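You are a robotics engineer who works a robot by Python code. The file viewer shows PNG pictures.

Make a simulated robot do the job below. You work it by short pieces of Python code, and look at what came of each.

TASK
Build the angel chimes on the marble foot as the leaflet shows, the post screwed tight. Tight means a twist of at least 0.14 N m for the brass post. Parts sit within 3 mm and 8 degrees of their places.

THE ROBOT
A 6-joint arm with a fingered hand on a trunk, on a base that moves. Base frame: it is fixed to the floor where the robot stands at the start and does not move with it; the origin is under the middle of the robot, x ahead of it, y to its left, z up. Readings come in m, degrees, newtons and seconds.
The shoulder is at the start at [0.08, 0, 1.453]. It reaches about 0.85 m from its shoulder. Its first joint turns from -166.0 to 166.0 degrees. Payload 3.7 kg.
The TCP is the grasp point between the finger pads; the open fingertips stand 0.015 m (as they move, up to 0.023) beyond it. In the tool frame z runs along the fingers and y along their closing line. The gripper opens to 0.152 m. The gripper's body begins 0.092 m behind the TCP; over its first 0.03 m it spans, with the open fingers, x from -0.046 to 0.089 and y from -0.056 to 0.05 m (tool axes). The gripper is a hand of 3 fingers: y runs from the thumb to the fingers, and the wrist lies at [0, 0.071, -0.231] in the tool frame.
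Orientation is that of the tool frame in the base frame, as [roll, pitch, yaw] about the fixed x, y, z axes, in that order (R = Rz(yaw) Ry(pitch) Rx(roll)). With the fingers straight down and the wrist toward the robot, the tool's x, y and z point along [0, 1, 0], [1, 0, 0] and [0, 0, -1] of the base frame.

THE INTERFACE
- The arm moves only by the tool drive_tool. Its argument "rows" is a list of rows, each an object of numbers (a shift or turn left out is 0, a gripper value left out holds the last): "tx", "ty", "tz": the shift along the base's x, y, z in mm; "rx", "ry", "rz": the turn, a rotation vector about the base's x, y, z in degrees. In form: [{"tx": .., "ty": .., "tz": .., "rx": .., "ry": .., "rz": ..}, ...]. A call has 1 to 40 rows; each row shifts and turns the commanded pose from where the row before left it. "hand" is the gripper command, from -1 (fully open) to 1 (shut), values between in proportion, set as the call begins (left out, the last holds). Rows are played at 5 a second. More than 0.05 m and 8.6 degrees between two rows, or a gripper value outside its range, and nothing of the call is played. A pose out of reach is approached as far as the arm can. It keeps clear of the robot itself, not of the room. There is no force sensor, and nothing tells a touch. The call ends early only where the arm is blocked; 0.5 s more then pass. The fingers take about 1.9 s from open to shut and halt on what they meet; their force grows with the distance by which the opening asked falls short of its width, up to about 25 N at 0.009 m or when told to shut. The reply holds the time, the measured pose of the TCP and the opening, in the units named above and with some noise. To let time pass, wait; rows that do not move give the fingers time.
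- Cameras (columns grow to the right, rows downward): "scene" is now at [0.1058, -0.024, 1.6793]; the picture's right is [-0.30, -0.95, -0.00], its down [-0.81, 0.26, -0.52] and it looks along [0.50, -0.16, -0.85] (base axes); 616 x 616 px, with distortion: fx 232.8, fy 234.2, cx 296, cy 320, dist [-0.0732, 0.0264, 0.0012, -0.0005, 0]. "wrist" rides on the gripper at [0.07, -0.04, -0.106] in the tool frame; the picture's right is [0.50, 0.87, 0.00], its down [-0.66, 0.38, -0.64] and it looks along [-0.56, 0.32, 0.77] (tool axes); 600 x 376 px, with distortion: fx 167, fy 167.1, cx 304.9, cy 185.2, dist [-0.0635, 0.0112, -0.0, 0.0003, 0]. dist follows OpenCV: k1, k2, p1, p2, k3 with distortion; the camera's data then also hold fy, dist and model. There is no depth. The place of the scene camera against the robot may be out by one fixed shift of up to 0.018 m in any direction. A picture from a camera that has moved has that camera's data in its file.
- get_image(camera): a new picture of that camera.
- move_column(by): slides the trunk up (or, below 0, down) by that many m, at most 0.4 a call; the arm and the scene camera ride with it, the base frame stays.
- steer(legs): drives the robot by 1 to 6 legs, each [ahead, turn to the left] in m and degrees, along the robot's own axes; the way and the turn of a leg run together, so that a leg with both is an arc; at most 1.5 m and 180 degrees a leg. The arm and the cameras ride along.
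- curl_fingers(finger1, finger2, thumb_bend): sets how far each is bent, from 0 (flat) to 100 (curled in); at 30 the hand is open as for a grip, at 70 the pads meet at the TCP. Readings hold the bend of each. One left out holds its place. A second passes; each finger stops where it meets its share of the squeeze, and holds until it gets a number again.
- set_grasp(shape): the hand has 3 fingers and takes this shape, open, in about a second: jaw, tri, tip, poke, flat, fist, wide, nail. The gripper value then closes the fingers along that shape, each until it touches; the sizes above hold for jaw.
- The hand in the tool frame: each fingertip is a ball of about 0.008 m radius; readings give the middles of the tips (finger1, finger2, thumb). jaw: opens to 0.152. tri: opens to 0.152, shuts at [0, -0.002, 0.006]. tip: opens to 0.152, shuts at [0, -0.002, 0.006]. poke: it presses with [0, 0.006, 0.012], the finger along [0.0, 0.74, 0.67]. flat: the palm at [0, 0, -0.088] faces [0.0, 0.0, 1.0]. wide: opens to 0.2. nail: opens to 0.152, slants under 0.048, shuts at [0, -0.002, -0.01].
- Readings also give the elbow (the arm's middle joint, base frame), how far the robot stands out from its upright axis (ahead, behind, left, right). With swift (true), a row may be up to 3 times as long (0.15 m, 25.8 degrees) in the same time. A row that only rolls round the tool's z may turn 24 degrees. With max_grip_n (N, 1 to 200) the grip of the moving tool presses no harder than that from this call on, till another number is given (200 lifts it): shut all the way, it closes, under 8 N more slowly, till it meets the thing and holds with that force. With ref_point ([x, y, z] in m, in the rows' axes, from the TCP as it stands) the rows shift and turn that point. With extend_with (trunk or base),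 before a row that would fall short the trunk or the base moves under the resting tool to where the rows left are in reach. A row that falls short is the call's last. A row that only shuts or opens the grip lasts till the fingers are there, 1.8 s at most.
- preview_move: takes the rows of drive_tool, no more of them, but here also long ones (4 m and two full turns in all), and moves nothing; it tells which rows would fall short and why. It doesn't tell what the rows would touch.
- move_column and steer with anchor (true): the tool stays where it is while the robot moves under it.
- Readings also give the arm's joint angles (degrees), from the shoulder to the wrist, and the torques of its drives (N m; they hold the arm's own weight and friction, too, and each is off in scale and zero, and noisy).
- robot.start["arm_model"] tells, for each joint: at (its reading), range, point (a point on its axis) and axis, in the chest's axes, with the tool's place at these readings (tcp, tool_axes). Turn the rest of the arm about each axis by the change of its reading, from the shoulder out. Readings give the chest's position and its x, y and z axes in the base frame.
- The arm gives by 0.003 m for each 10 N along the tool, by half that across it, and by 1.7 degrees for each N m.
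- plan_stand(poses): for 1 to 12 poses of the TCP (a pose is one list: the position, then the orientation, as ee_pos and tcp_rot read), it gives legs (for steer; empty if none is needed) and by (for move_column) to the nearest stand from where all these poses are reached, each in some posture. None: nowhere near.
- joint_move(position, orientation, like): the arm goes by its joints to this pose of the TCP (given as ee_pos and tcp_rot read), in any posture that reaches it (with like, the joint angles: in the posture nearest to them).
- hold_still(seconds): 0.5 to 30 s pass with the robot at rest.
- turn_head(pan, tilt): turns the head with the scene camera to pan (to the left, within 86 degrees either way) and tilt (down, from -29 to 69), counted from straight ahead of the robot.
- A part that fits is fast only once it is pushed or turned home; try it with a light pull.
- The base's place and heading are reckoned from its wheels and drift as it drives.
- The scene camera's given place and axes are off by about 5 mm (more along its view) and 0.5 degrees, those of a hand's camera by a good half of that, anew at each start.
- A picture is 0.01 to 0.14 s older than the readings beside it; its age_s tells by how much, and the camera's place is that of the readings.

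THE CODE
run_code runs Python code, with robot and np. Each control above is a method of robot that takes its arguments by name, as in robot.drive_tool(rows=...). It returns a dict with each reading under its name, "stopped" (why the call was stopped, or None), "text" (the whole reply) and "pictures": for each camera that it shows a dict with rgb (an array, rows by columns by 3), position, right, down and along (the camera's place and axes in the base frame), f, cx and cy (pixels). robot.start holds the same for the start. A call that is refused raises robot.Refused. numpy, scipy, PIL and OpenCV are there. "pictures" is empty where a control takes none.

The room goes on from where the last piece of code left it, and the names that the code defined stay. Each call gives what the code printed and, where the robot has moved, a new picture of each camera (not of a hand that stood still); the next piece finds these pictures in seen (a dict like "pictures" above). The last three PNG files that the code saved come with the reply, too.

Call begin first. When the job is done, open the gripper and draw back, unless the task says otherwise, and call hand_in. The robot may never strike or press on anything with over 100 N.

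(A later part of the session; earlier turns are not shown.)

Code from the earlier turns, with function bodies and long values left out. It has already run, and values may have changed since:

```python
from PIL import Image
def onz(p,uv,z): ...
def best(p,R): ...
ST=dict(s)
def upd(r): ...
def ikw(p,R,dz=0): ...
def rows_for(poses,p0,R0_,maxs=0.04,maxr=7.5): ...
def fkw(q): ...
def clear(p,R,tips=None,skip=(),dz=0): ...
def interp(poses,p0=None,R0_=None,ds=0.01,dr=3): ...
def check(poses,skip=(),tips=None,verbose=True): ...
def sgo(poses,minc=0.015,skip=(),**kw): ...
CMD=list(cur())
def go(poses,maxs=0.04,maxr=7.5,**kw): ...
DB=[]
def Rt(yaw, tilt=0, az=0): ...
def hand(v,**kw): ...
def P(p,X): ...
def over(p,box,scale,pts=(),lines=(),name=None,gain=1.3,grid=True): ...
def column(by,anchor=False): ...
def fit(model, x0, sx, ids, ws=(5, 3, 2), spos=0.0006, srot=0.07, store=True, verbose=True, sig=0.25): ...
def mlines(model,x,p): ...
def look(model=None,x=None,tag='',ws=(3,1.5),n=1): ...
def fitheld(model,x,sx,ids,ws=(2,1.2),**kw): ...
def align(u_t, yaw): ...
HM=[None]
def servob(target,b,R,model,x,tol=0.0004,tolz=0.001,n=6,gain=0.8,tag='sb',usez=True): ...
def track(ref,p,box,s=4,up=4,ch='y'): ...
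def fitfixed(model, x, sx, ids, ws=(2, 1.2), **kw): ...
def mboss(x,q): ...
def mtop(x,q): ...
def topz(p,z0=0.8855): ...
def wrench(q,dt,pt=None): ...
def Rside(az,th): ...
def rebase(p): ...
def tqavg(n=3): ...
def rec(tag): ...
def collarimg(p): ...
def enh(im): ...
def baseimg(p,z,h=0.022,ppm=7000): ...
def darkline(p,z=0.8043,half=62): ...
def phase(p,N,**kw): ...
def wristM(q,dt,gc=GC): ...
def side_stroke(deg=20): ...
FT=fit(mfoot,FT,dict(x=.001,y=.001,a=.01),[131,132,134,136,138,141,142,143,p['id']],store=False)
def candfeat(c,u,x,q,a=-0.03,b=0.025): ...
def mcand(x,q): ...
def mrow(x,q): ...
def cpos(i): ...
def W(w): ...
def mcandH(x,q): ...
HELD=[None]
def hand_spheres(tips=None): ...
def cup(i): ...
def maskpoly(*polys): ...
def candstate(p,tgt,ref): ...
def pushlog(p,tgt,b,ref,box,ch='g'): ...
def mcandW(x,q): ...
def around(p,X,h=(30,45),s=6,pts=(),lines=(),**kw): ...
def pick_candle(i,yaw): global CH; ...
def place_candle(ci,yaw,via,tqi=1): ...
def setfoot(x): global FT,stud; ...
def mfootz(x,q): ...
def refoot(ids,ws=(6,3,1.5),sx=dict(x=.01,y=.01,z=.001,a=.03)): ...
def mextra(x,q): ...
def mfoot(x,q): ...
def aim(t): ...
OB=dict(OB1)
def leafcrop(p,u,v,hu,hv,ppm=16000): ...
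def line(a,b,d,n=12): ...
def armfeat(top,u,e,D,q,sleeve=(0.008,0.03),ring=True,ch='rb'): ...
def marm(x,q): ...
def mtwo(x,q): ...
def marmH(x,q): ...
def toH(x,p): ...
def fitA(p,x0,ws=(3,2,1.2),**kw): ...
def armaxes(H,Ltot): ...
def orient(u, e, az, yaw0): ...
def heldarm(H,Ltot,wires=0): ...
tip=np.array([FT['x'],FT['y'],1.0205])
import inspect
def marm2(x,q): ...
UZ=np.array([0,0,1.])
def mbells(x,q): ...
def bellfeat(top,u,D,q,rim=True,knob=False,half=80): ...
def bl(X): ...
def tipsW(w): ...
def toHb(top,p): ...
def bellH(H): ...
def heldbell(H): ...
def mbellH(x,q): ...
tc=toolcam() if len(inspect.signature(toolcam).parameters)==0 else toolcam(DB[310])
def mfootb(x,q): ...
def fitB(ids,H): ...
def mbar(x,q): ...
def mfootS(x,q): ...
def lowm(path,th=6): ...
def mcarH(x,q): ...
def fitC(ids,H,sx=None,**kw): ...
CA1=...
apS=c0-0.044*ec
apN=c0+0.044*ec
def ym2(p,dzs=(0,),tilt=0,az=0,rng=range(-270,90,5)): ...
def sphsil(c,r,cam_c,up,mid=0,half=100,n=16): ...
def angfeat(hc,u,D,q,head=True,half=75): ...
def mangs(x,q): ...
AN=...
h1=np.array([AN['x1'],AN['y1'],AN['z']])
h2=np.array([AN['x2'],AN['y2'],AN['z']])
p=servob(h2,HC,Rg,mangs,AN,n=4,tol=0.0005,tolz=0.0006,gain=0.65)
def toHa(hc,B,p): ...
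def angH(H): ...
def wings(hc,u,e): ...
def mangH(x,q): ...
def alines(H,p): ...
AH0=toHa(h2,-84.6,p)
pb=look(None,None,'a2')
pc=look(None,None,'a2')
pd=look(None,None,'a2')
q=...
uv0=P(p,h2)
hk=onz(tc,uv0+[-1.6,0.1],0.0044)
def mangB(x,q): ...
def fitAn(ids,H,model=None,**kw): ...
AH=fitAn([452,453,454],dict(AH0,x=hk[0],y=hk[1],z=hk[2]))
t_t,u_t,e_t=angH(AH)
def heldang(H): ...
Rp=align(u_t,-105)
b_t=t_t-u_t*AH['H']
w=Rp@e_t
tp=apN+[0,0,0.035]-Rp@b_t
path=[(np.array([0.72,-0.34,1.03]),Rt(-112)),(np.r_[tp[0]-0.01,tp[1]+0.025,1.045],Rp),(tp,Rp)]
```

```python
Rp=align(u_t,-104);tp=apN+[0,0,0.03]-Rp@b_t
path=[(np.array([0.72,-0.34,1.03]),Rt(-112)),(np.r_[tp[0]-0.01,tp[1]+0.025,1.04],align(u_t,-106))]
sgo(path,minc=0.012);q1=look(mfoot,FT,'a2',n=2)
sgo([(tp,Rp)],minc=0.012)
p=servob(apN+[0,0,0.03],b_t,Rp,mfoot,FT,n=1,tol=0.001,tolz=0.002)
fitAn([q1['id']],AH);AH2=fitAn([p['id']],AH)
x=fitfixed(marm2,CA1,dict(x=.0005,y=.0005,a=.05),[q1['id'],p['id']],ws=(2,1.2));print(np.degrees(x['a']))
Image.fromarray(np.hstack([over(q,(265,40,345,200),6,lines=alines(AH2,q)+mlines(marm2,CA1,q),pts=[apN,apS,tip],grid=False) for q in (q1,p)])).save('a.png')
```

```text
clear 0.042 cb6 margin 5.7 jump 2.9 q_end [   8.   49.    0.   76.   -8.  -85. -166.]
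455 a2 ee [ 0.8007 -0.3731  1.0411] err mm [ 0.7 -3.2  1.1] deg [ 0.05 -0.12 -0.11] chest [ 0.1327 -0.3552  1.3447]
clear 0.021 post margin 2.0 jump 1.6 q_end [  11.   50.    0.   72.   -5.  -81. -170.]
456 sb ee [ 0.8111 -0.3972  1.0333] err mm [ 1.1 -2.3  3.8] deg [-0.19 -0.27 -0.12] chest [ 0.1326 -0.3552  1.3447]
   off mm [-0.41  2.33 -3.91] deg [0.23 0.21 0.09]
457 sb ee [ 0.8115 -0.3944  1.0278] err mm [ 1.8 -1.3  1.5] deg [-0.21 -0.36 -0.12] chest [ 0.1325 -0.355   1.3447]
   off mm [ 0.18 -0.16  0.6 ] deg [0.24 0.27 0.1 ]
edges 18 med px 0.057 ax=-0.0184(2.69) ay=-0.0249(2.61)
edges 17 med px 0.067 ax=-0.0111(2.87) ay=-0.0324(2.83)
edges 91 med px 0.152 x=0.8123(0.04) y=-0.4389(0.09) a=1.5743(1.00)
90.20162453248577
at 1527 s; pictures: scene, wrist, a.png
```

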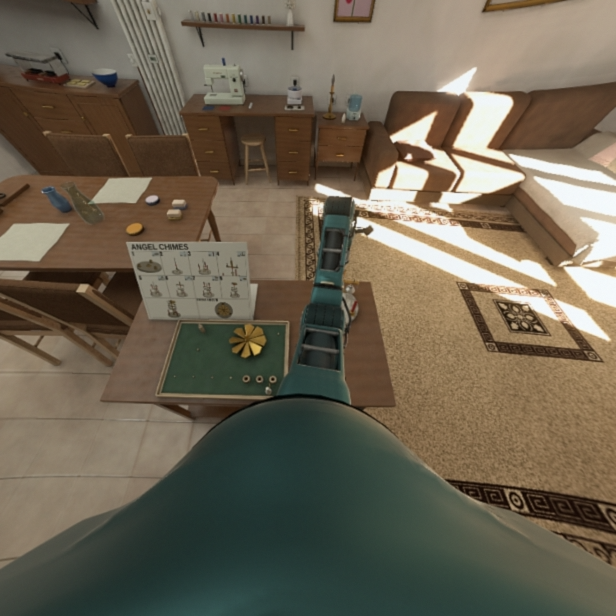

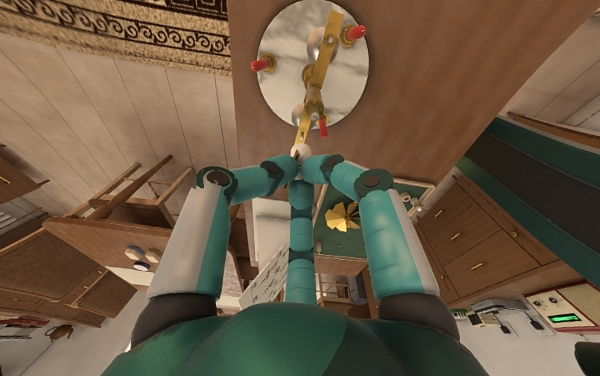

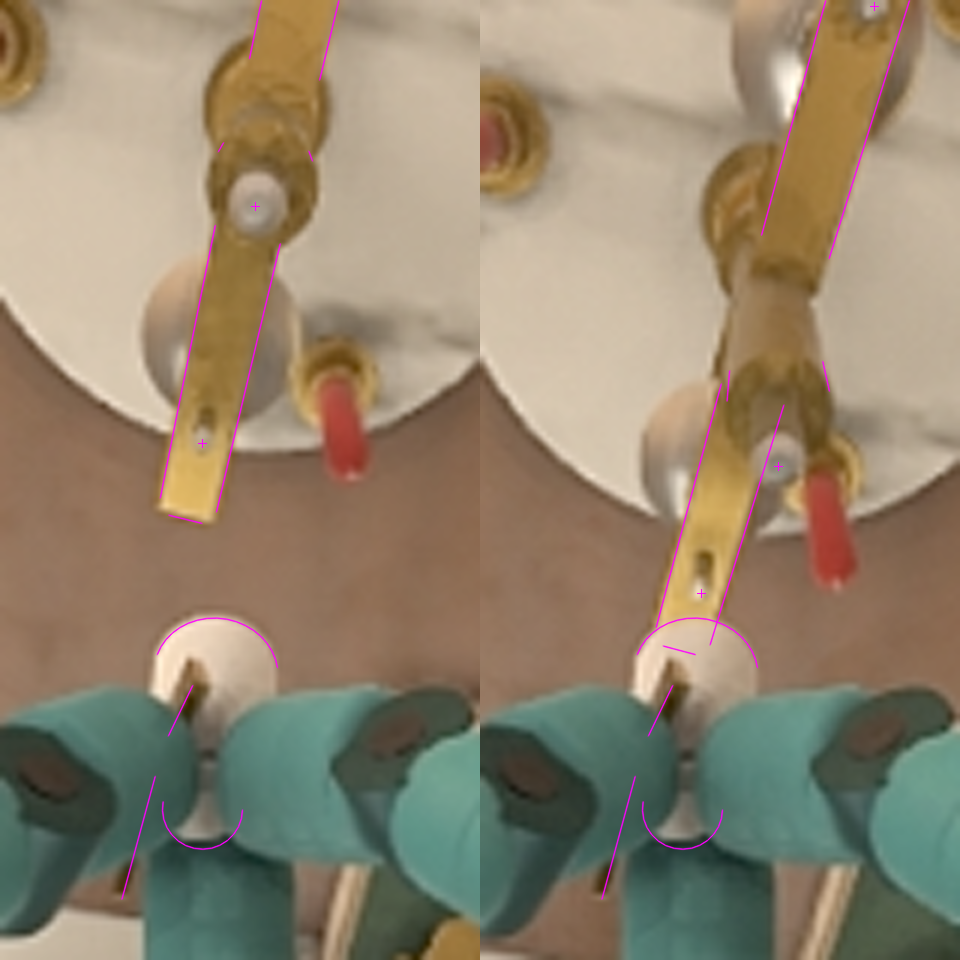

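```python
CA1.update(x=x['x'],y=x['y'],a=x['a']);ec=np.array([np.cos(CA1['a']),np.sin(CA1['a']),0]);c0=np.array([CA1['x'],CA1['y'],CA1['z']-0.0397]);apS=c0-0.044*ec;apN=c0+0.044*ec
AH=fitAn([q1['id'],p['id']-1,p['id']],AH);t_t,u_t,e_t=angH(AH);b_t=t_t-u_t*AH['H']
def mfootC(x,q): return mfoot(x,q)+marm2(CA1,q)[2:]
Rn=align(u_t,-104);dR=Rn@p['Rt'].T;Rp=Rn
go([(CMD[0]+(apN+[0,0,0.007]-Rn@b_t-p['t']),dR@CMD[1])],maxs=0.008)
p=servob(apN+[0,0,0.003],b_t,Rp,mfootC,FT,n=5,tol=0.00035,tolz=0.0015,gain=0.65)
ref=p;t0=p['tq'].copy();box=(290,144,311,156)
for k in range(5):
    go([(CMD[0]+[0,0,-0.0018],CMD[1])])
    p=look(mfootC,FT,'ins');d=pushlog(p,apN,b_t,ref,box,ch='b')
    if p['tq'][1]<t0[1]-2.0 or np.abs(d).max()>1.2: break
Image.fromarray(np.hstack([over(q,(270,115,340,195),7,grid=False,lines=alines(AH,q)+mlines(marm2,CA1,q)) for q in (ref,p)])).save('a.png')
```

```text
edges 53 med px 0.107 ax=-0.0164(1.69) ay=-0.0274(1.67)
458 sb ee [ 0.8106 -0.3965  1.0032] err mm [ 0.3 -2.9 -0.7] deg [-0.07 -0.24 -0.11] chest [ 0.1325 -0.3551  1.3447]
   off mm [ 0.14  1.07 -2.57] deg [-0.1  -0.02  0.02]
459 sb ee [ 0.811  -0.3949  1.0034] err mm [ 0.7 -2.   1.1] deg [-0.07 -0.24 -0.11] chest [ 0.1325 -0.3551  1.3447]
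   off mm [-0.48  0.04 -0.64] deg [-0.06 -0.03  0.07]
460 sb ee [ 0.8108 -0.3947  1.0035] err mm [ 0.8 -1.8  1.7] deg [-0.17 -0.22 -0.11] chest [ 0.1325 -0.355   1.3447]
   off mm [ 0.3  -0.32 -0.22] deg [-0.03 -0.04  0.05]
461 sb ee [ 0.8101 -0.395   1.0029] err mm [-0.1 -1.9  1.2] deg [-0.17 -0.22 -0.21] chest [ 0.1325 -0.3551  1.3447]
   off mm [ 1.02 -0.57 -0.53] deg [-0.03 -0.04  0.08]
462 sb ee [ 0.8111 -0.3944  1.0019] err mm [ 0.2 -1.   0.6] deg [-0.17 -0.22 -0.21] chest [ 0.1325 -0.3551  1.3447]
   off mm [ 0.33 -0.3   0.47] deg [-0.02 -0.05  0.12]
463 sb ee [ 0.8109 -0.3939  1.0021] err mm [-0.2 -0.3  0.4] deg [-0.19 -0.31 -0.12] chest [ 0.1325 -0.355   1.3447]
   off mm [ 0.2  -0.85  0.02] deg [-0.01 -0.01  0.03]
464 ins ee [ 0.8108 -0.3952  0.9992] err mm [-0.3 -1.6 -0.7] deg [-0.19 -0.31 -0.22] chest [ 0.1324 -0.3551  1.3447]
   depth [0.15 0.18 0.59] slip px [-0.   -0.06] 0.99 lag 0.2 tq [ 0.32 24.4   5.78 -0.08  0.67]
465 ins ee [ 0.8107 -0.3966  0.9988] err mm [-0.4 -3.   0.7] deg [-0.17 -0.22 -0.21] chest [ 0.1325 -0.3551  1.3447]
   depth [ 0.53 -0.44 -1.  ] slip px [0.02 0.08] 0.99 lag 0.4 tq [ 0.4  24.76  5.93 -0.12  0.71]
466 ins ee [ 0.811  -0.3948  0.9964] err mm [-0.1 -1.2  0.1] deg [-0.17 -0.22 -0.21] chest [ 0.1325 -0.3551  1.3447]
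   depth [ 0.83 -0.08 -2.59] slip px [0.1  0.03] 0.99 lag 0.6 tq [ 0.3  24.73  5.87 -0.08  0.68]
467 ins ee [ 0.8113 -0.395   0.9953] err mm [ 0.2 -1.4  0.8] deg [-0.31 -0.39 -0.12] chest [ 0.1325 -0.3551  1.3447]
   depth [ 0.34 -0.07 -4.85] slip px [0.03 0.09] 0.99 lag 0.1 tq [ 0.37 25.07  5.85 -0.09  0.67]
468 ins ee [ 0.8113 -0.3959  0.9933] err mm [ 0.2 -2.3  0.6] deg [-0.19 -0.31 -0.32] chest [ 0.1325 -0.3551  1.3447]
   depth [ 0.97 -0.69 -6.34] slip px [-0.    0.14] 0.99 lag 0.5 tq [ 0.26 24.61  5.92 -0.12  0.69]
at 1541 s; pictures: scene, wrist, a.png
```

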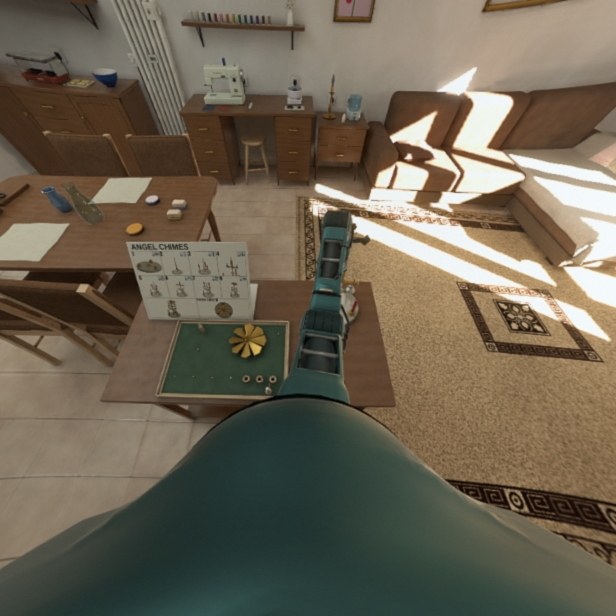

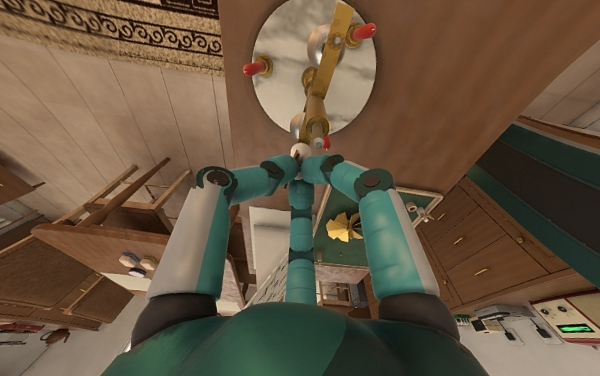

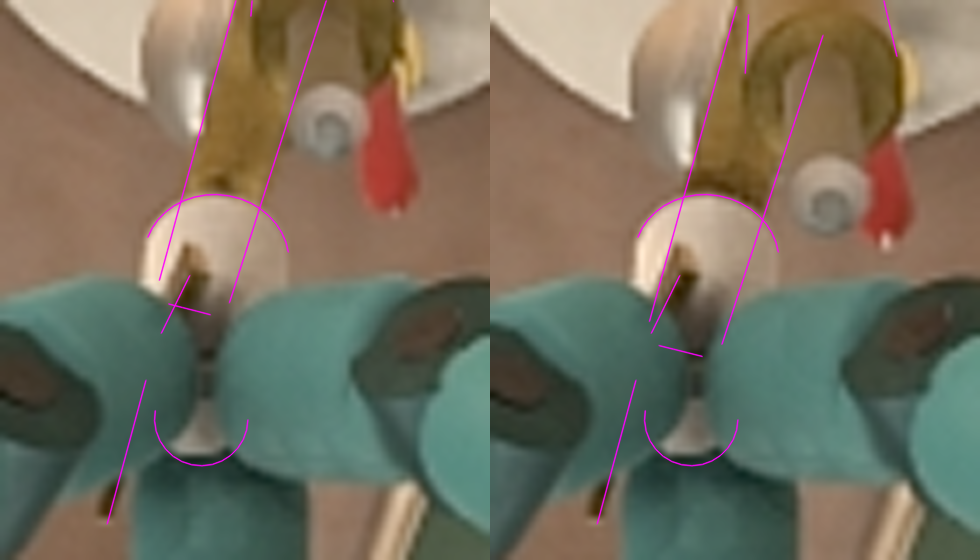

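```python
for dz in (0.003,0.0025,0.0015,0.001,0.001,0.001,0.001):
    w=p['t']+p['Rt']@b_t;ex=(apN-w);ex[2]=0;ex=np.clip(ex*0.25,-0.0003,0.0003)
    go([(CMD[0]+ex+[0,0,-dz],CMD[1])],maxs=0.002)
    p=look(mfootC,FT,'ins');d=pushlog(p,apN,b_t,ref,box,ch='b')
    dep=(p['t']+p['Rt']@b_t)[2]-apN[2]
    if p['tq'][1]<t0[1]-1.3 or np.abs(d).max()>1.2 or dep<-0.0155: break
over(p,(270,115,340,195),7,grid=False,lines=alines(AH,p)+mlines(marm2,CA1,p),name='a.png');
```

```text
469 ins ee [ 0.8116 -0.3956  0.9885] err mm [ 0.7 -2.1 -1.2] deg [-0.17 -0.22 -0.21] chest [ 0.1325 -0.3551  1.3447]
   depth [ 0.64 -0.33 -9.88] slip px [0.04 0.13] 0.98 lag -0.1 tq [ 0.42 24.69  5.91 -0.11  0.69]
470 ins ee [ 0.8108 -0.3949  0.9884] err mm [ 0.1 -1.5  1.2] deg [-0.29 -0.29 -0.21] chest [ 0.1325 -0.355   1.3447]
   depth [  0.85  -0.67 -11.86] slip px [-0.02  0.17] 0.98 lag 0.4 tq [ 0.4  24.62  5.8  -0.12  0.69]
471 ins ee [ 0.8113 -0.395   0.9846] err mm [ 0.8 -1.8 -1.1] deg [-0.29 -0.29 -0.21] chest [ 0.1323 -0.3551  1.3447]
   depth [  0.16   0.04 -13.81] slip px [0.09 0.1 ] 0.97 lag -0.0 tq [ 0.41 24.28  5.65 -0.11  0.62]
472 ins ee [ 0.8115 -0.3955  0.9841] err mm [ 1.  -2.3 -0.6] deg [-0.29 -0.29 -0.21] chest [ 0.1321 -0.355   1.3447]
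   depth [  0.28  -0.43 -14.24] slip px [0.04 0.16] 0.97 lag 0.6 tq [ 0.52 22.48  5.11 -0.18  0.49]
at 1546 s; pictures: scene, wrist, a.png
```

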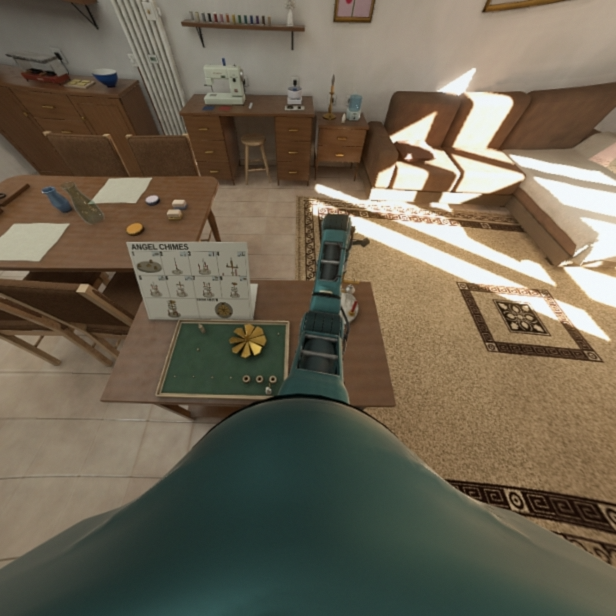

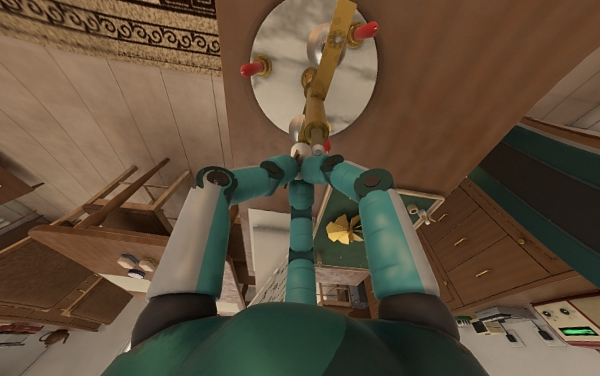

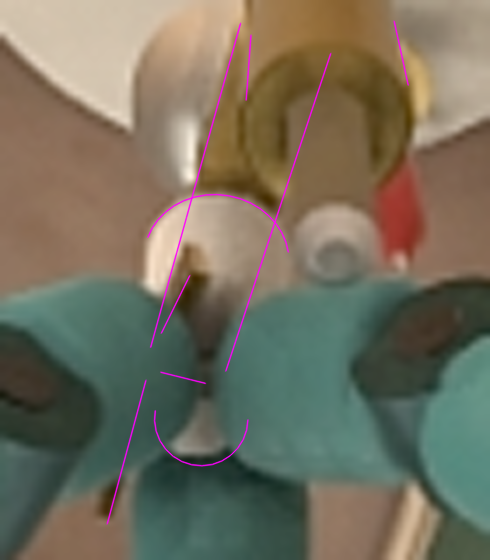

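```python
go([(CMD[0]+[0,0,0.0008],CMD[1])])
hand(W(0.017));hand(W(0.023));HELD[0]=None;HM[0]=None
pa=look(mfootC,FT,'rel')
go([(CMD[0]+[0,0,0.025],CMD[1])],maxs=0.006)
OB['angN']=(apN[0],apN[1],0.02,0.987)
sgo([(CMD[0]+[0,0.004,0.035],align(u_t,-108))],minc=0.006)
hand(W(0.045));pb=look(mfootC,FT,'rel',n=2)
sgo([(np.array([0.775,-0.38,1.05]),Rt(-150,5,0))],minc=0.01);pc=look(mfoot,FT,'rel',n=2)
hN=np.r_[apN[:2],CA1['z']-0.0544+0.0365]
def awl(hc,B,q): return [f[0] for f in angfeat(hc,UZ,AN,q)]+wings(hc,UZ,np.array([np.cos(np.radians(B)),np.sin(np.radians(B)),0]))
Image.fromarray(np.hstack([around(q,hN-[0,0,0.015],h=(32,45),s=7,lines=awl(hN,0,q)+mlines(marm2,CA1,q),grid=False) for q in (pa,pb,pc)])).save('a.png')
```

```text
473 rel ee [ 0.8106 -0.395   0.9862] err mm [ 0.1 -1.8  0.7] deg [-0.29 -0.29 -0.21] chest [ 0.1325 -0.3551  1.3447]
clear 0.018 angN margin 3.4 jump 1.7 q_end [  10.   51.    0.   73.   -9.  -83. -166.]
474 rel ee [ 0.8126 -0.3905  1.045 ] err mm [ 2.1 -1.3 -0.5] deg [-0.39 -0.11 -0.02] chest [ 0.1325 -0.355   1.3447]
clear 0.029 post margin 8.7 jump 2.6 q_end [   4.   49.    0.   79.  -35. -100. -130.]
475 rel ee [ 0.7775 -0.38    1.0529] err mm [2.5 0.  2.9] deg [-0.16  0.29  0.01] chest [ 0.1324 -0.3549  1.3447]
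at 1555 s; pictures: scene, wrist, a.png
```

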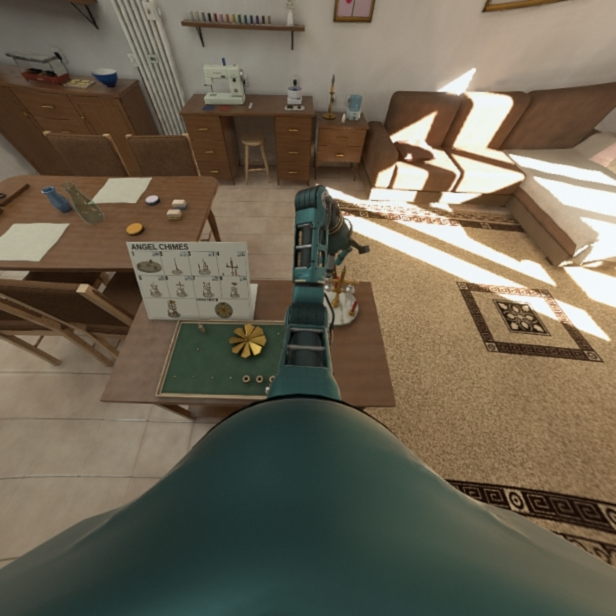

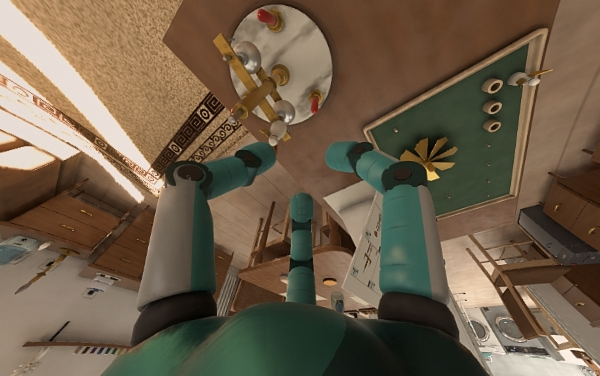

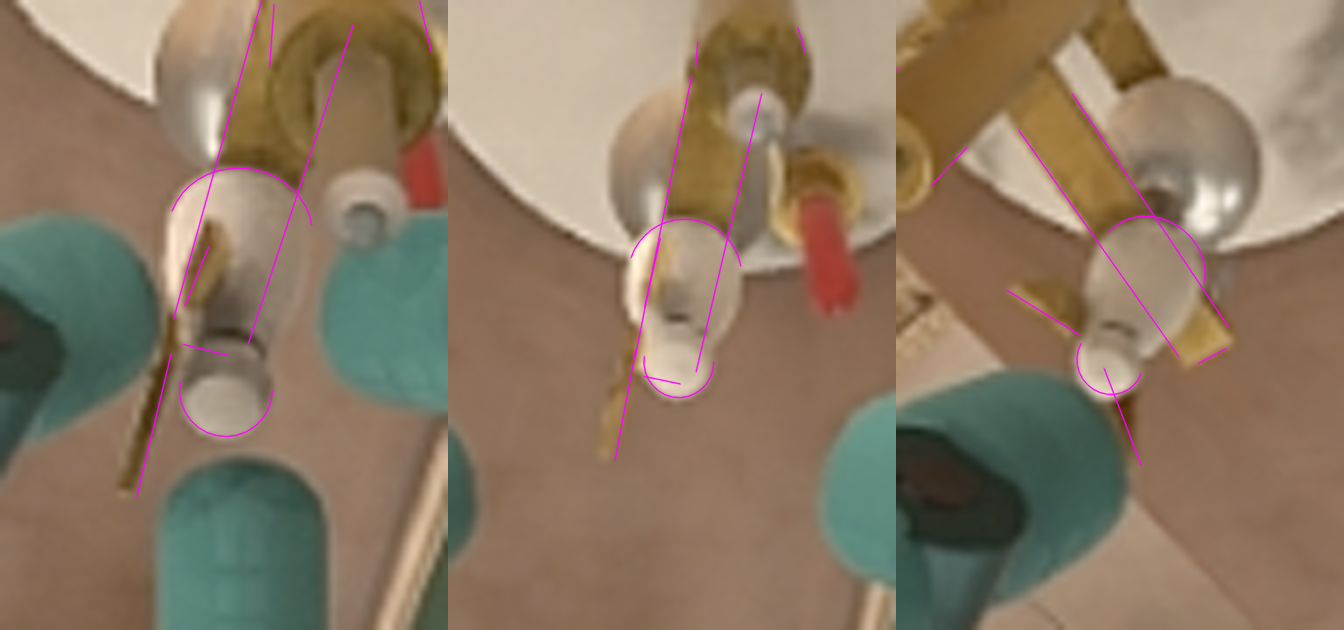

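```python
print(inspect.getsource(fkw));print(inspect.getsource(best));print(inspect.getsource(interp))
from scipy.optimize import minimize
def switchpath(p0,R0,p1,R1,q0=None,step=10):
    qa=ikw(p0,R0)[0] if q0 is None else q0;qb=ikw(p1,R1)[0];print(qa.round(),qb.round())
    n=int(abs(qb[6]-qa[6])/step);qs=[];q=qa.copy()
    for k in range(1,n):
        f=k/n;q6=qa[6]+(qb[6]-qa[6])*f;pt=p0*(1-f)+p1*f;qp=q.copy()
        def mk(z): return np.array([z[0],z[1],0,z[2],z[3],z[4],q6])
        def cost(z):
            pp,RR=fkw(mk(z));return ((pp-pt)**2).sum()/0.03**2+(np.degrees(np.arccos(np.clip(-RR[2,2],-1,1)))/12)**2+((mk(z)-qp)[[0,1,3,4,5]]**2).sum()/25**2
        r=minimize(cost,q[[0,1,3,4,5]],bounds=[(-100,100),(-40,100),(45,135),(-100,100),(-108,-30)],method='L-BFGS-B');q=mk(r.x);qs.append(q)
    return qs+[qb]
pA=np.array([0.62,-0.42,0.96]);qs=switchpath(pA,Rt(-150),pA,Rt(-65))
for q in qs[::2]:
    pp,RR=fkw(q);print(q.round(),pp.round(3),round(np.degrees(np.arccos(-RR[2,2]))),round(clear(pp,RR)[0],3),clear(pp,RR)[1])
```

```text
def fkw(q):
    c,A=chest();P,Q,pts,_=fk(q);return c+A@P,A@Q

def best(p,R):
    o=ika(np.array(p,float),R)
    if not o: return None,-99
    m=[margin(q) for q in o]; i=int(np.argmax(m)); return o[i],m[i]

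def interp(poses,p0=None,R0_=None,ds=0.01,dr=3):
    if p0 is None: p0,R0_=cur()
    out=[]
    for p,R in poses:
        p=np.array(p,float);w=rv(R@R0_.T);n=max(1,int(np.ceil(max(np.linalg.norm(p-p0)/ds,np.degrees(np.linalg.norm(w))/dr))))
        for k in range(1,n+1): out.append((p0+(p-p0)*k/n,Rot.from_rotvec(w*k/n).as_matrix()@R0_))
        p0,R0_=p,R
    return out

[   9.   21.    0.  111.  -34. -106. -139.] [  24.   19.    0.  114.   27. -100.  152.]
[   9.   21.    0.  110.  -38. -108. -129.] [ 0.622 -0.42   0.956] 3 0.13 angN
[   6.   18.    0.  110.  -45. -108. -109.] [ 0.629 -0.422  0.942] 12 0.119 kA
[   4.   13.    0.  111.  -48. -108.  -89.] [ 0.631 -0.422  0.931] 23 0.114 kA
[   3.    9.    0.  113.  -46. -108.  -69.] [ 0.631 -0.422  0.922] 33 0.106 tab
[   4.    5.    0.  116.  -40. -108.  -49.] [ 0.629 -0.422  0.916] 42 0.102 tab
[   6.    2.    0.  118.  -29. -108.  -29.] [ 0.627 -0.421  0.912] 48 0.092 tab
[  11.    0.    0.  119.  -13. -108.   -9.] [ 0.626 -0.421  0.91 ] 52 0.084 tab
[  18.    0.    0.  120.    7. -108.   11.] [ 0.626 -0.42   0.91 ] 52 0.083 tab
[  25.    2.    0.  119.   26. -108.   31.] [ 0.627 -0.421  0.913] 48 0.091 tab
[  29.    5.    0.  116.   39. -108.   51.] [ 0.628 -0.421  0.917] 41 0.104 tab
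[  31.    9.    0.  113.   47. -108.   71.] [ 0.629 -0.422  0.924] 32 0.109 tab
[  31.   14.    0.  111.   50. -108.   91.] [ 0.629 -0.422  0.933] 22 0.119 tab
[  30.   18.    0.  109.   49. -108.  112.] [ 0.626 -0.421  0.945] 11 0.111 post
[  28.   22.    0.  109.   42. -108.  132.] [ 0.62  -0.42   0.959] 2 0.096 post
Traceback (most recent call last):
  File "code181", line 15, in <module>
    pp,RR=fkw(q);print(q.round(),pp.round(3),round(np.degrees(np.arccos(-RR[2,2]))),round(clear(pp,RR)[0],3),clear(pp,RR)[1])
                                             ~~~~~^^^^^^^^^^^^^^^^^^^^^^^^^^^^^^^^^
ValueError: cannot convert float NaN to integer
at 1555 s; pictures: none, as the robot has not moved
```

```python
sgo([(np.array([0.68,-0.36,1.02]),Rt(-135,5,0)),(np.array([0.56,-0.28,0.93]),Rt(-125,4,0))])
column(0.105,anchor=True)
hand(W(0.026));AN['which']='1'
Rg=Rt(-163);HC=np.array([0.0001,0.0003,0.0045])
sgo([(np.array([0.47,-0.235,0.875]),Rt(-145)),(h1-Rg@HC+[0,0,0.03],Rg)],minc=0.008)
p=servob(h1+[0,0,0.03],HC,Rg,mangs,AN,n=1,tol=0.001,tolz=0.002)
over(p,(250,110,360,210),8,lines=awl(h1,-79.2,p),name='a.png');
```

```text
clear 0.038 post margin 10.4 jump 3.3 q_end [ -14.    7.    0.  125.  -33. -101. -138.]
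t 1559.9 pos [0.5632, -0.2824, 0.9279] rot [-176.5, 2.2, -125.0] w 0.0443 bend [59.0, 58.0, 58.0] q [-13.7, 0.2, 0.0, 107.7, -33.3, -80.5, -125.2] chest [0.1328, -0.3529, 1.4489]
clear 0.014 a1 margin 6.0 jump 3.4 q_end [ -35.   -4.    0.   98.  -37. -109.  -72.]
476 sb ee [ 0.4362 -0.231   0.8574] err mm [-0.7 -0.3  0.7] deg [ 0.03 -0.1  -0.1 ] chest [ 0.1327 -0.3529  1.4489]
   off mm [ 1.64 -0.12 -0.44] deg [-0.02  0.07  0.1 ]
477 sb ee [ 0.4384 -0.2322  0.8554] err mm [ 0.1 -1.4 -0.9] deg [ 0.03 -0.1  -0.1 ] chest [ 0.1328 -0.3529  1.4489]
   off mm [0.08 0.79 0.38] deg [-0.05  0.06  0.1 ]
at 1565 s; pictures: scene, wrist, a.png
```

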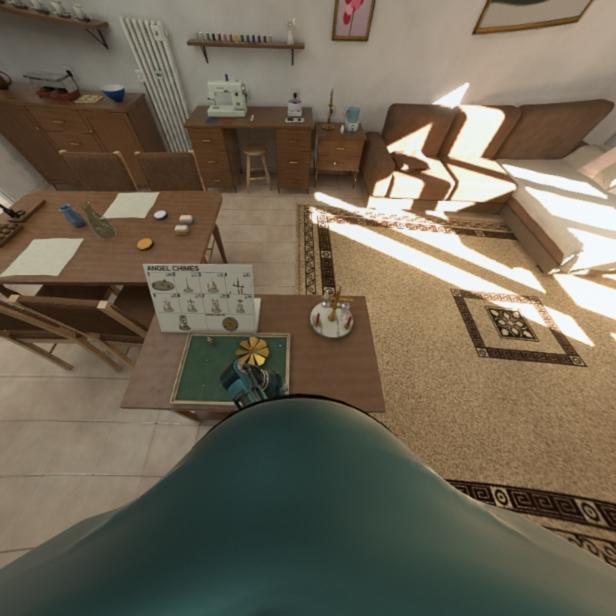

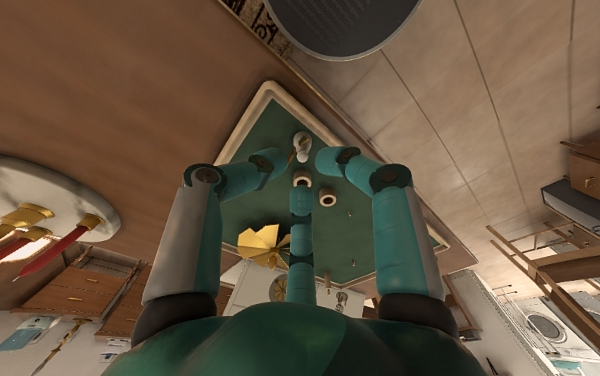

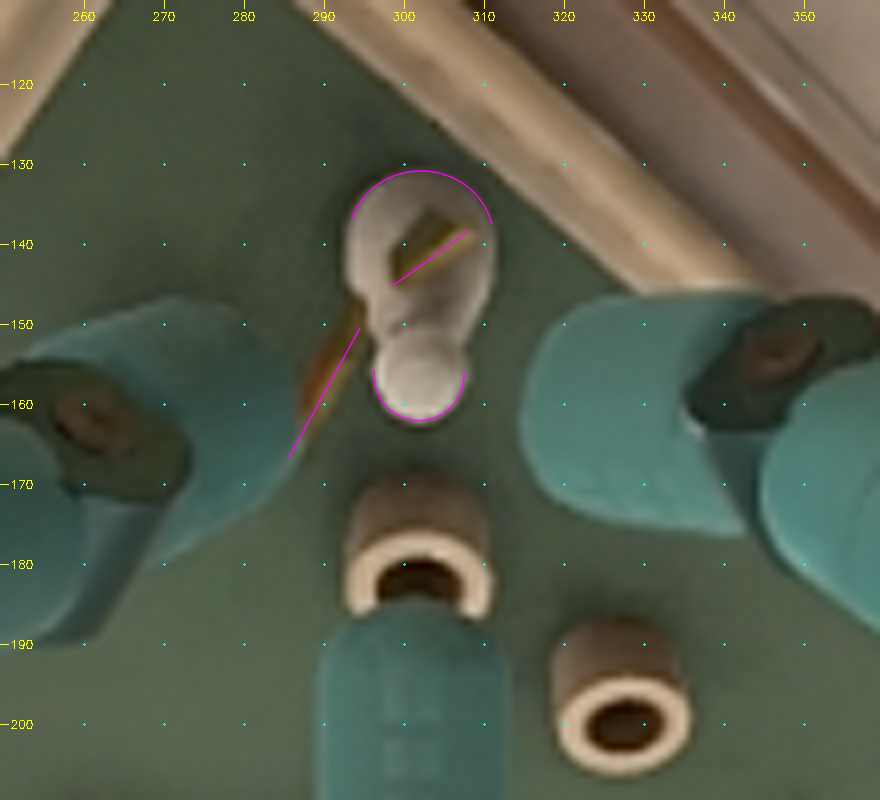

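```python
HC=np.array([0.0001,0.0003,0.004])
go([(CMD[0]+[0,0,-0.028],CMD[1])],maxs=0.007)
p=servob(h1,HC,Rg,mangs,AN,n=4,tol=0.0005,tolz=0.0006,gain=0.6)
AH0=toHa(h1,-79.2,p);print(angH(AH0))
hand(W(0.018));pa=look(None,None,'a1');print(ST['gripper_width'],ST['fingertips'])
hand(W(0.009));pb=look(None,None,'a1');print(ST['gripper_width'],ST['fingertips'],pb['tq'])
go([(CMD[0]+[0,0,0.006],CMD[1])],maxs=0.003);pc=look(None,None,'a1')
Image.fromarray(np.hstack([over(q,(278,135,324,200),7,grid=False,lines=alines(AH0,q)) for q in (p,pa,pb,pc)])).save('a.png')
```

```text
478 sb ee [ 0.4342 -0.2325  0.8291] err mm [-4.1 -1.7  0.8] deg [ 0.03 -0.1  -0.1 ] chest [ 0.1328 -0.3529  1.4489]
   off mm [ 2.25  1.1  -3.  ] deg [-0.05  0.1   0.1 ]
479 sb ee [ 0.4374 -0.231   0.8285] err mm [-2.2 -0.8  2. ] deg [ 0.03 -0.1  -0.1 ] chest [ 0.1328 -0.3529  1.4489]
   off mm [ 0.97  0.16 -1.11] deg [-0.05  0.08  0.1 ]
480 sb ee [ 0.4378 -0.2302  0.8271] err mm [-2.4 -0.1  1.3] deg [ 0.03 -0.1  -0.1 ] chest [ 0.1328 -0.353   1.4489]
   off mm [-0.03 -0.41 -0.44] deg [-0.04  0.1   0.1 ]
(array([ 0.0003, -0.0001,  0.0044]), array([-0.0018,  0.0002, -1.    ]), array([ 0.1063, -0.9943, -0.0004]))
481 a1 ee [ 0.4378 -0.2302  0.827 ] err mm [-2.4 -0.1  1.2] deg [-0.   0.  -0.1] chest [ 0.1328 -0.3529  1.4489]
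0.0182 [[0.0149, 0.0087, 0.0061], [-0.0152, 0.0084, 0.0058], [-0.0002, -0.0169, 0.0061]]
482 a1 ee [ 0.4378 -0.2302  0.8271] err mm [-2.4 -0.1  1.3] deg [ 0.03 -0.1  -0.1 ] chest [ 0.1328 -0.3529  1.4489]
0.0088 [[0.0109, 0.006, 0.0064], [-0.0117, 0.0081, 0.0067], [0.0006, -0.0122, 0.0062]] [ 0.13  7.13  0.37  4.87 -0.57 -0.18  0.02]
483 a1 ee [ 0.4374 -0.2306  0.8333] err mm [-2.8 -0.5  1.5] deg [-0.   0.  -0.1] chest [ 0.1328 -0.3529  1.4489]
at 1573 s; pictures: scene, wrist, a.png
```

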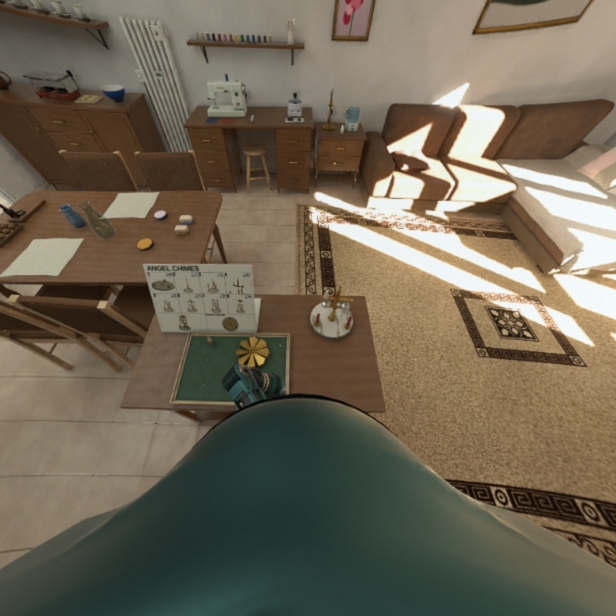

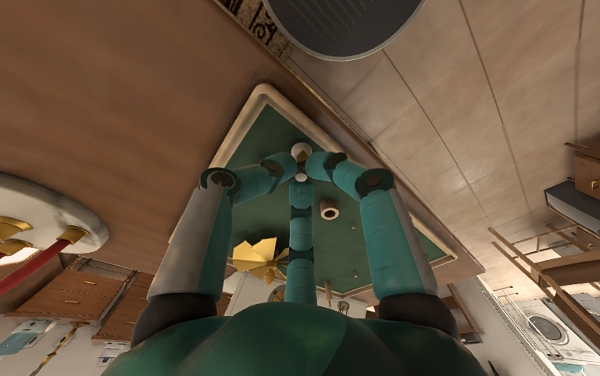

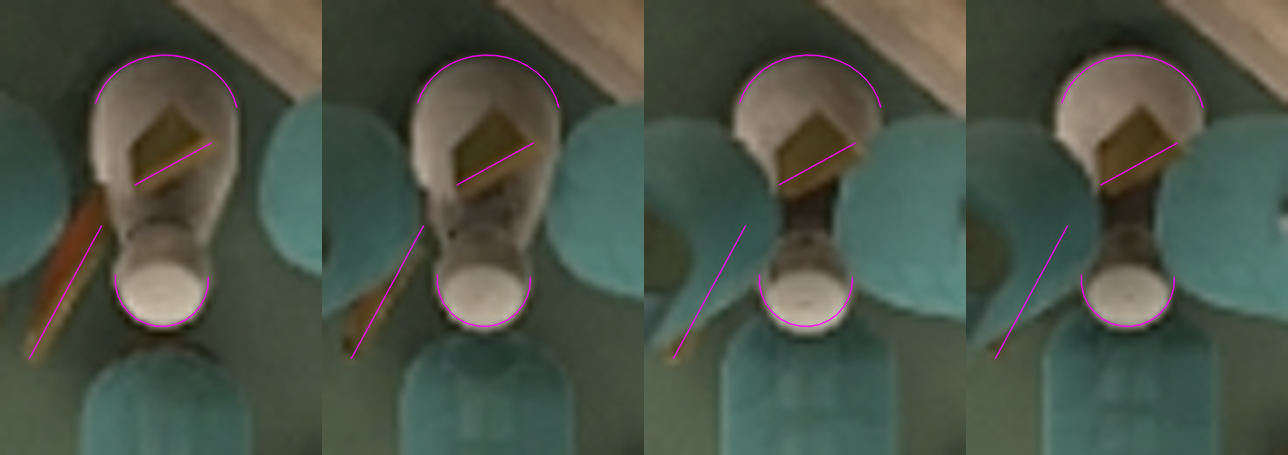

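```python
go([(CMD[0]+[0,0,-0.004],CMD[1])],maxs=0.003)
hand(W(0.0052));pb=look(None,None,'a1');print(ST['gripper_width'],ST['fingertips'],pb['tq'])
go([(CMD[0]+[0,0,0.004],CMD[1])],maxs=0.003);pc=look(None,None,'a1')
for k in range(2):
    go([(CMD[0]+[0.006,0,0.002],CMD[1]),(CMD[0]+[0,0,0.0],CMD[1])],maxs=0.009)
    upd(robot.hold_still(seconds=3))
    q=look(None,None,'a1');print(track(pc,q,(289,140,313,162),s=4),track(pc,q,(295,171,307,182),s=3),ST['gripper_width'],ST['fingertips'])
Image.fromarray(np.hstack([over(q_,(278,135,324,200),9,grid=True,lines=alines(AH0,q_)) for q_ in (pb,pc,q)])).save('a.png')
```

```text
484 a1 ee [ 0.44   -0.2324  0.8289] err mm [-0.2 -2.3  1.1] deg [-0.   0.  -0.1] chest [ 0.1328 -0.3529  1.4489]
0.0092 [[0.0089, 0.0044, 0.0045], [-0.0085, 0.0046, 0.0047], [0.0005, -0.0106, 0.0053]] [ 0.12  7.18  0.39  4.98 -0.6  -0.24  0.01]
485 a1 ee [ 0.4394 -0.2309  0.8326] err mm [-0.8 -0.8  0.8] deg [-0.   0.  -0.1] chest [ 0.1328 -0.3529  1.4489]
486 a1 ee [ 0.4376 -0.2293  0.8322] err mm [-2.6  0.8  0.4] deg [-0.   0.  -0.1] chest [ 0.1328 -0.3529  1.4489]
(array([-0.2196, -0.0355], dtype=float32), 0.9928820729255676) (array([ 0.1269, -0.2326], dtype=float32), 0.9910058379173279) 0.0091 [[0.0089, 0.0044, 0.0045], [-0.0085, 0.0046, 0.0047], [0.0005, -0.0106, 0.0053]]
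487 a1 ee [ 0.44   -0.2308  0.8331] err mm [-0.2 -0.7  1.3] deg [-0.   0.  -0.1] chest [ 0.1328 -0.3529  1.4489]
(array([-0.0663, -0.1417], dtype=float32), 0.9935506582260132) (array([ 0.1321, -0.1155], dtype=float32), 0.9917165637016296) 0.009 [[0.0089, 0.0044, 0.0045], [-0.0085, 0.0046, 0.0047], [0.0005, -0.0106, 0.0053]]
at 1585 s; pictures: scene, wrist, a.png
```

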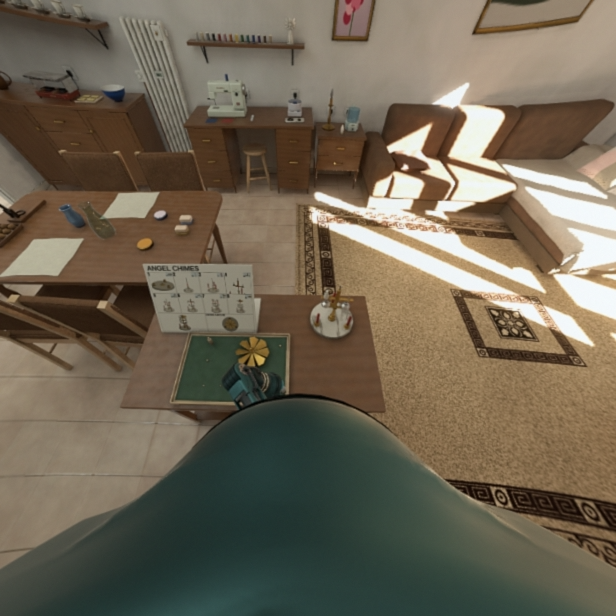

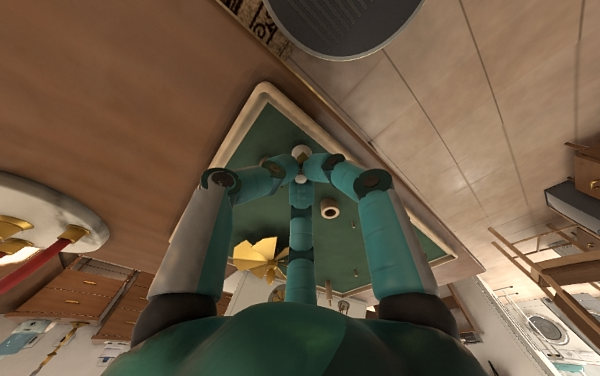

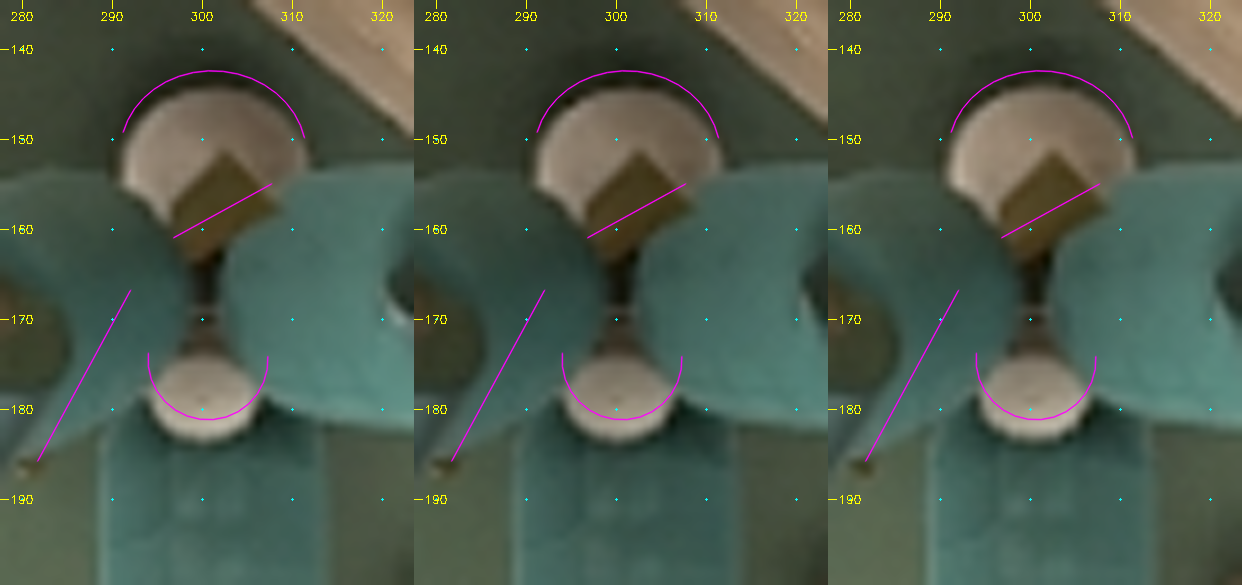

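```python
def mangF(x,q):
    t,u,e=angH(x);hc=q['t']+q['R']@t;u=q['R']@u
    return angfeat(hc,u,x,q,head=False,half=85)+[sphsil(hc,x['rh'],q['c'],u,0,60,10)+('r',-1)]
def fitAF(ids,H,sx=dict(x=.0007,y=.0007,z=.002,ax=.04,ay=.04),**kw):
    return fitheld(mangF,H,sx,ids,ws=(2.5,1.5,1.2),**kw)
print(angH(fitAF([481],AH0)))
AH=fitAF([485,486,487],dict(AH0,x=0.0002,y=-0.0006,z=0.0017));t_t,u_t,e_t=angH(AH);print(t_t,u_t,e_t)
HELD[0]=heldang(AH);OB.pop('a1');HM[0]=maskpoly([(284,136),(318,136),(318,195),(276,195)])
sgo([(CMD[0]+[0,0,0.035],CMD[1])],minc=0.003)
sgo([(np.array([0.50,-0.28,0.90]),Rt(-150)),(pA,Rt(-150))],minc=0.015)
column(-0.11,anchor=True)
qs=switchpath(CMD[0],CMD[1],pA,Rt(-65),q0=np.array(ST['joint angles'],float))
path=[fkw(q) for q in qs];print(check(path))
print(robot.preview_move(rows=rows_for(path,CMD[0],CMD[1],0.04,25)[:40])['text'] if len(rows_for(path,CMD[0],CMD[1],0.04,25))<=40 else 'long')
```

```text
edges 28 med px 0.054 x=0.0002(0.54) y=-0.0001(0.30) z=0.0039(0.75) ax=0.0056(7.82) ay=0.0023(5.63)
(array([ 0.0002, -0.0001,  0.0039]), array([ 0.0056,  0.0023, -1.    ]), array([ 0.1063, -0.9943, -0.0016]))
edges 84 med px 0.088 x=-0.0001(0.50) y=-0.0001(0.27) z=0.0023(0.67) ax=0.0112(6.88) ay=-0.0196(4.16)
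[-0.0001 -0.0001  0.0023] [ 0.0112 -0.0196 -0.9997] [ 0.1061 -0.9941  0.0207]
clear 0.011 tab margin 4.5 jump 2.0 q_end [ -35.   -3.    0.  100.  -37. -111.  -74.]
clear 0.036 h3 margin 5.2 jump 3.1 q_end [   9.   14.    0.   98.  -32.  -89. -127.]
t 1591.6 pos [0.619, -0.4223, 0.9604] rot [-180.0, -0.2, -150.2] w 0.0098 bend [69.0, 69.0, 67.0] q [9.5, 21.5, 0.0, 112.0, -33.8, -107.0, -139.6] chest [0.1309, -0.3558, 1.3397]
[  10.   22.    0.  112.  -34. -107. -140.] [  24.   20.    0.  115.   27. -101.  152.]
clear 0.092 tab margin 6.8 jump 3.4 q_end [  24.   20.    0.  115.   27. -101.  152.]
(np.float64(0.09151048843176113), np.float64(6.769561796973775), np.float64(3.410149733211199))
every row is in reach
fingertips at the last pose, as now bent (base frame): [[0.618, -0.43, 0.955], [0.611, -0.414, 0.955], [0.629, -0.415, 0.955]]
at 1592 s; pictures: scene, wrist
```

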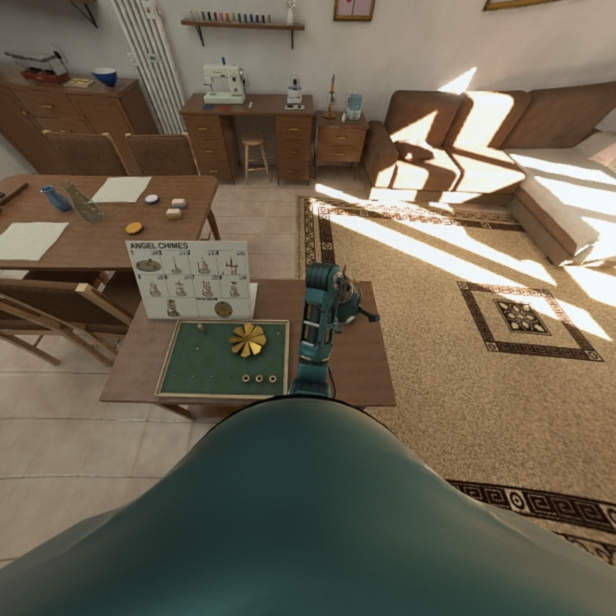

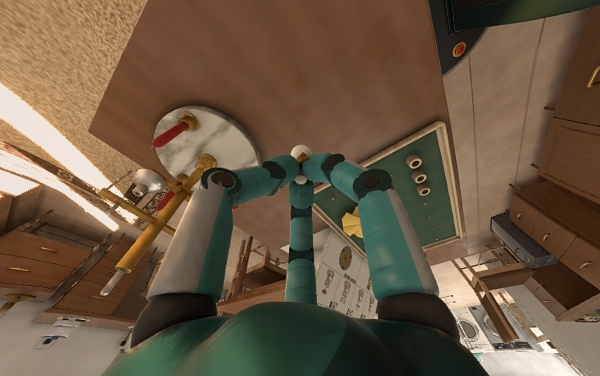

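```python
ref=look(None,None,'sw');ims=[ref]
for seg in (path[:10],path[10:20],path[20:]):
    go(seg,maxr=6);q=look(None,None,'sw');ims.append(q)
    d,sc=track(ref,q,(292,146,310,164),s=5,ch='rb');print(d.round(2),round(sc,2),ST['joint angles'],ST['gripper_width'])
    if np.abs(d).max()>3 and sc>0.6: break
Image.fromarray(np.hstack([over(q_,(278,135,324,200),7,grid=False,lines=alines(AH,q_)) for q_ in ims])).save('a.png')
```

```text
488 sw ee [ 0.6164 -0.4229  0.9607] err mm [-2.6 -0.6  0.3] deg [0. 0. 0.] chest [ 0.1309 -0.3558  1.3397]
489 sw ee [ 0.6261 -0.4237  0.9121] err mm [-1.5 -0.8 -1.7] deg [-0.35 -0.1   0.34] chest [ 0.1307 -0.3558  1.3397]
[0.44 0.29] 0.97 [4.7, 2.6, 0.0, 117.7, -35.9, -107.6, -39.1] 0.0095
490 sw ee [ 0.6282 -0.4221  0.9192] err mm [-0.4  0.  -0.9] deg [-0.02 -0.14  0.04] chest [ 0.1309 -0.3559  1.3397]
[0.92 0.36] 0.97 [30.3, 6.6, 0.0, 115.9, 44.2, -108.0, 61.3] 0.0093
491 sw ee [ 0.6186 -0.4199  0.9589] err mm [-1.4  0.1 -1.3] deg [ 0.2  -0.13  0.1 ] chest [ 0.1308 -0.3559  1.3397]
[0.81 0.07] 0.96 [24.0, 19.3, 0.0, 114.9, 26.8, -101.0, 152.0] 0.009
at 1608 s; pictures: scene, wrist, a.png
```

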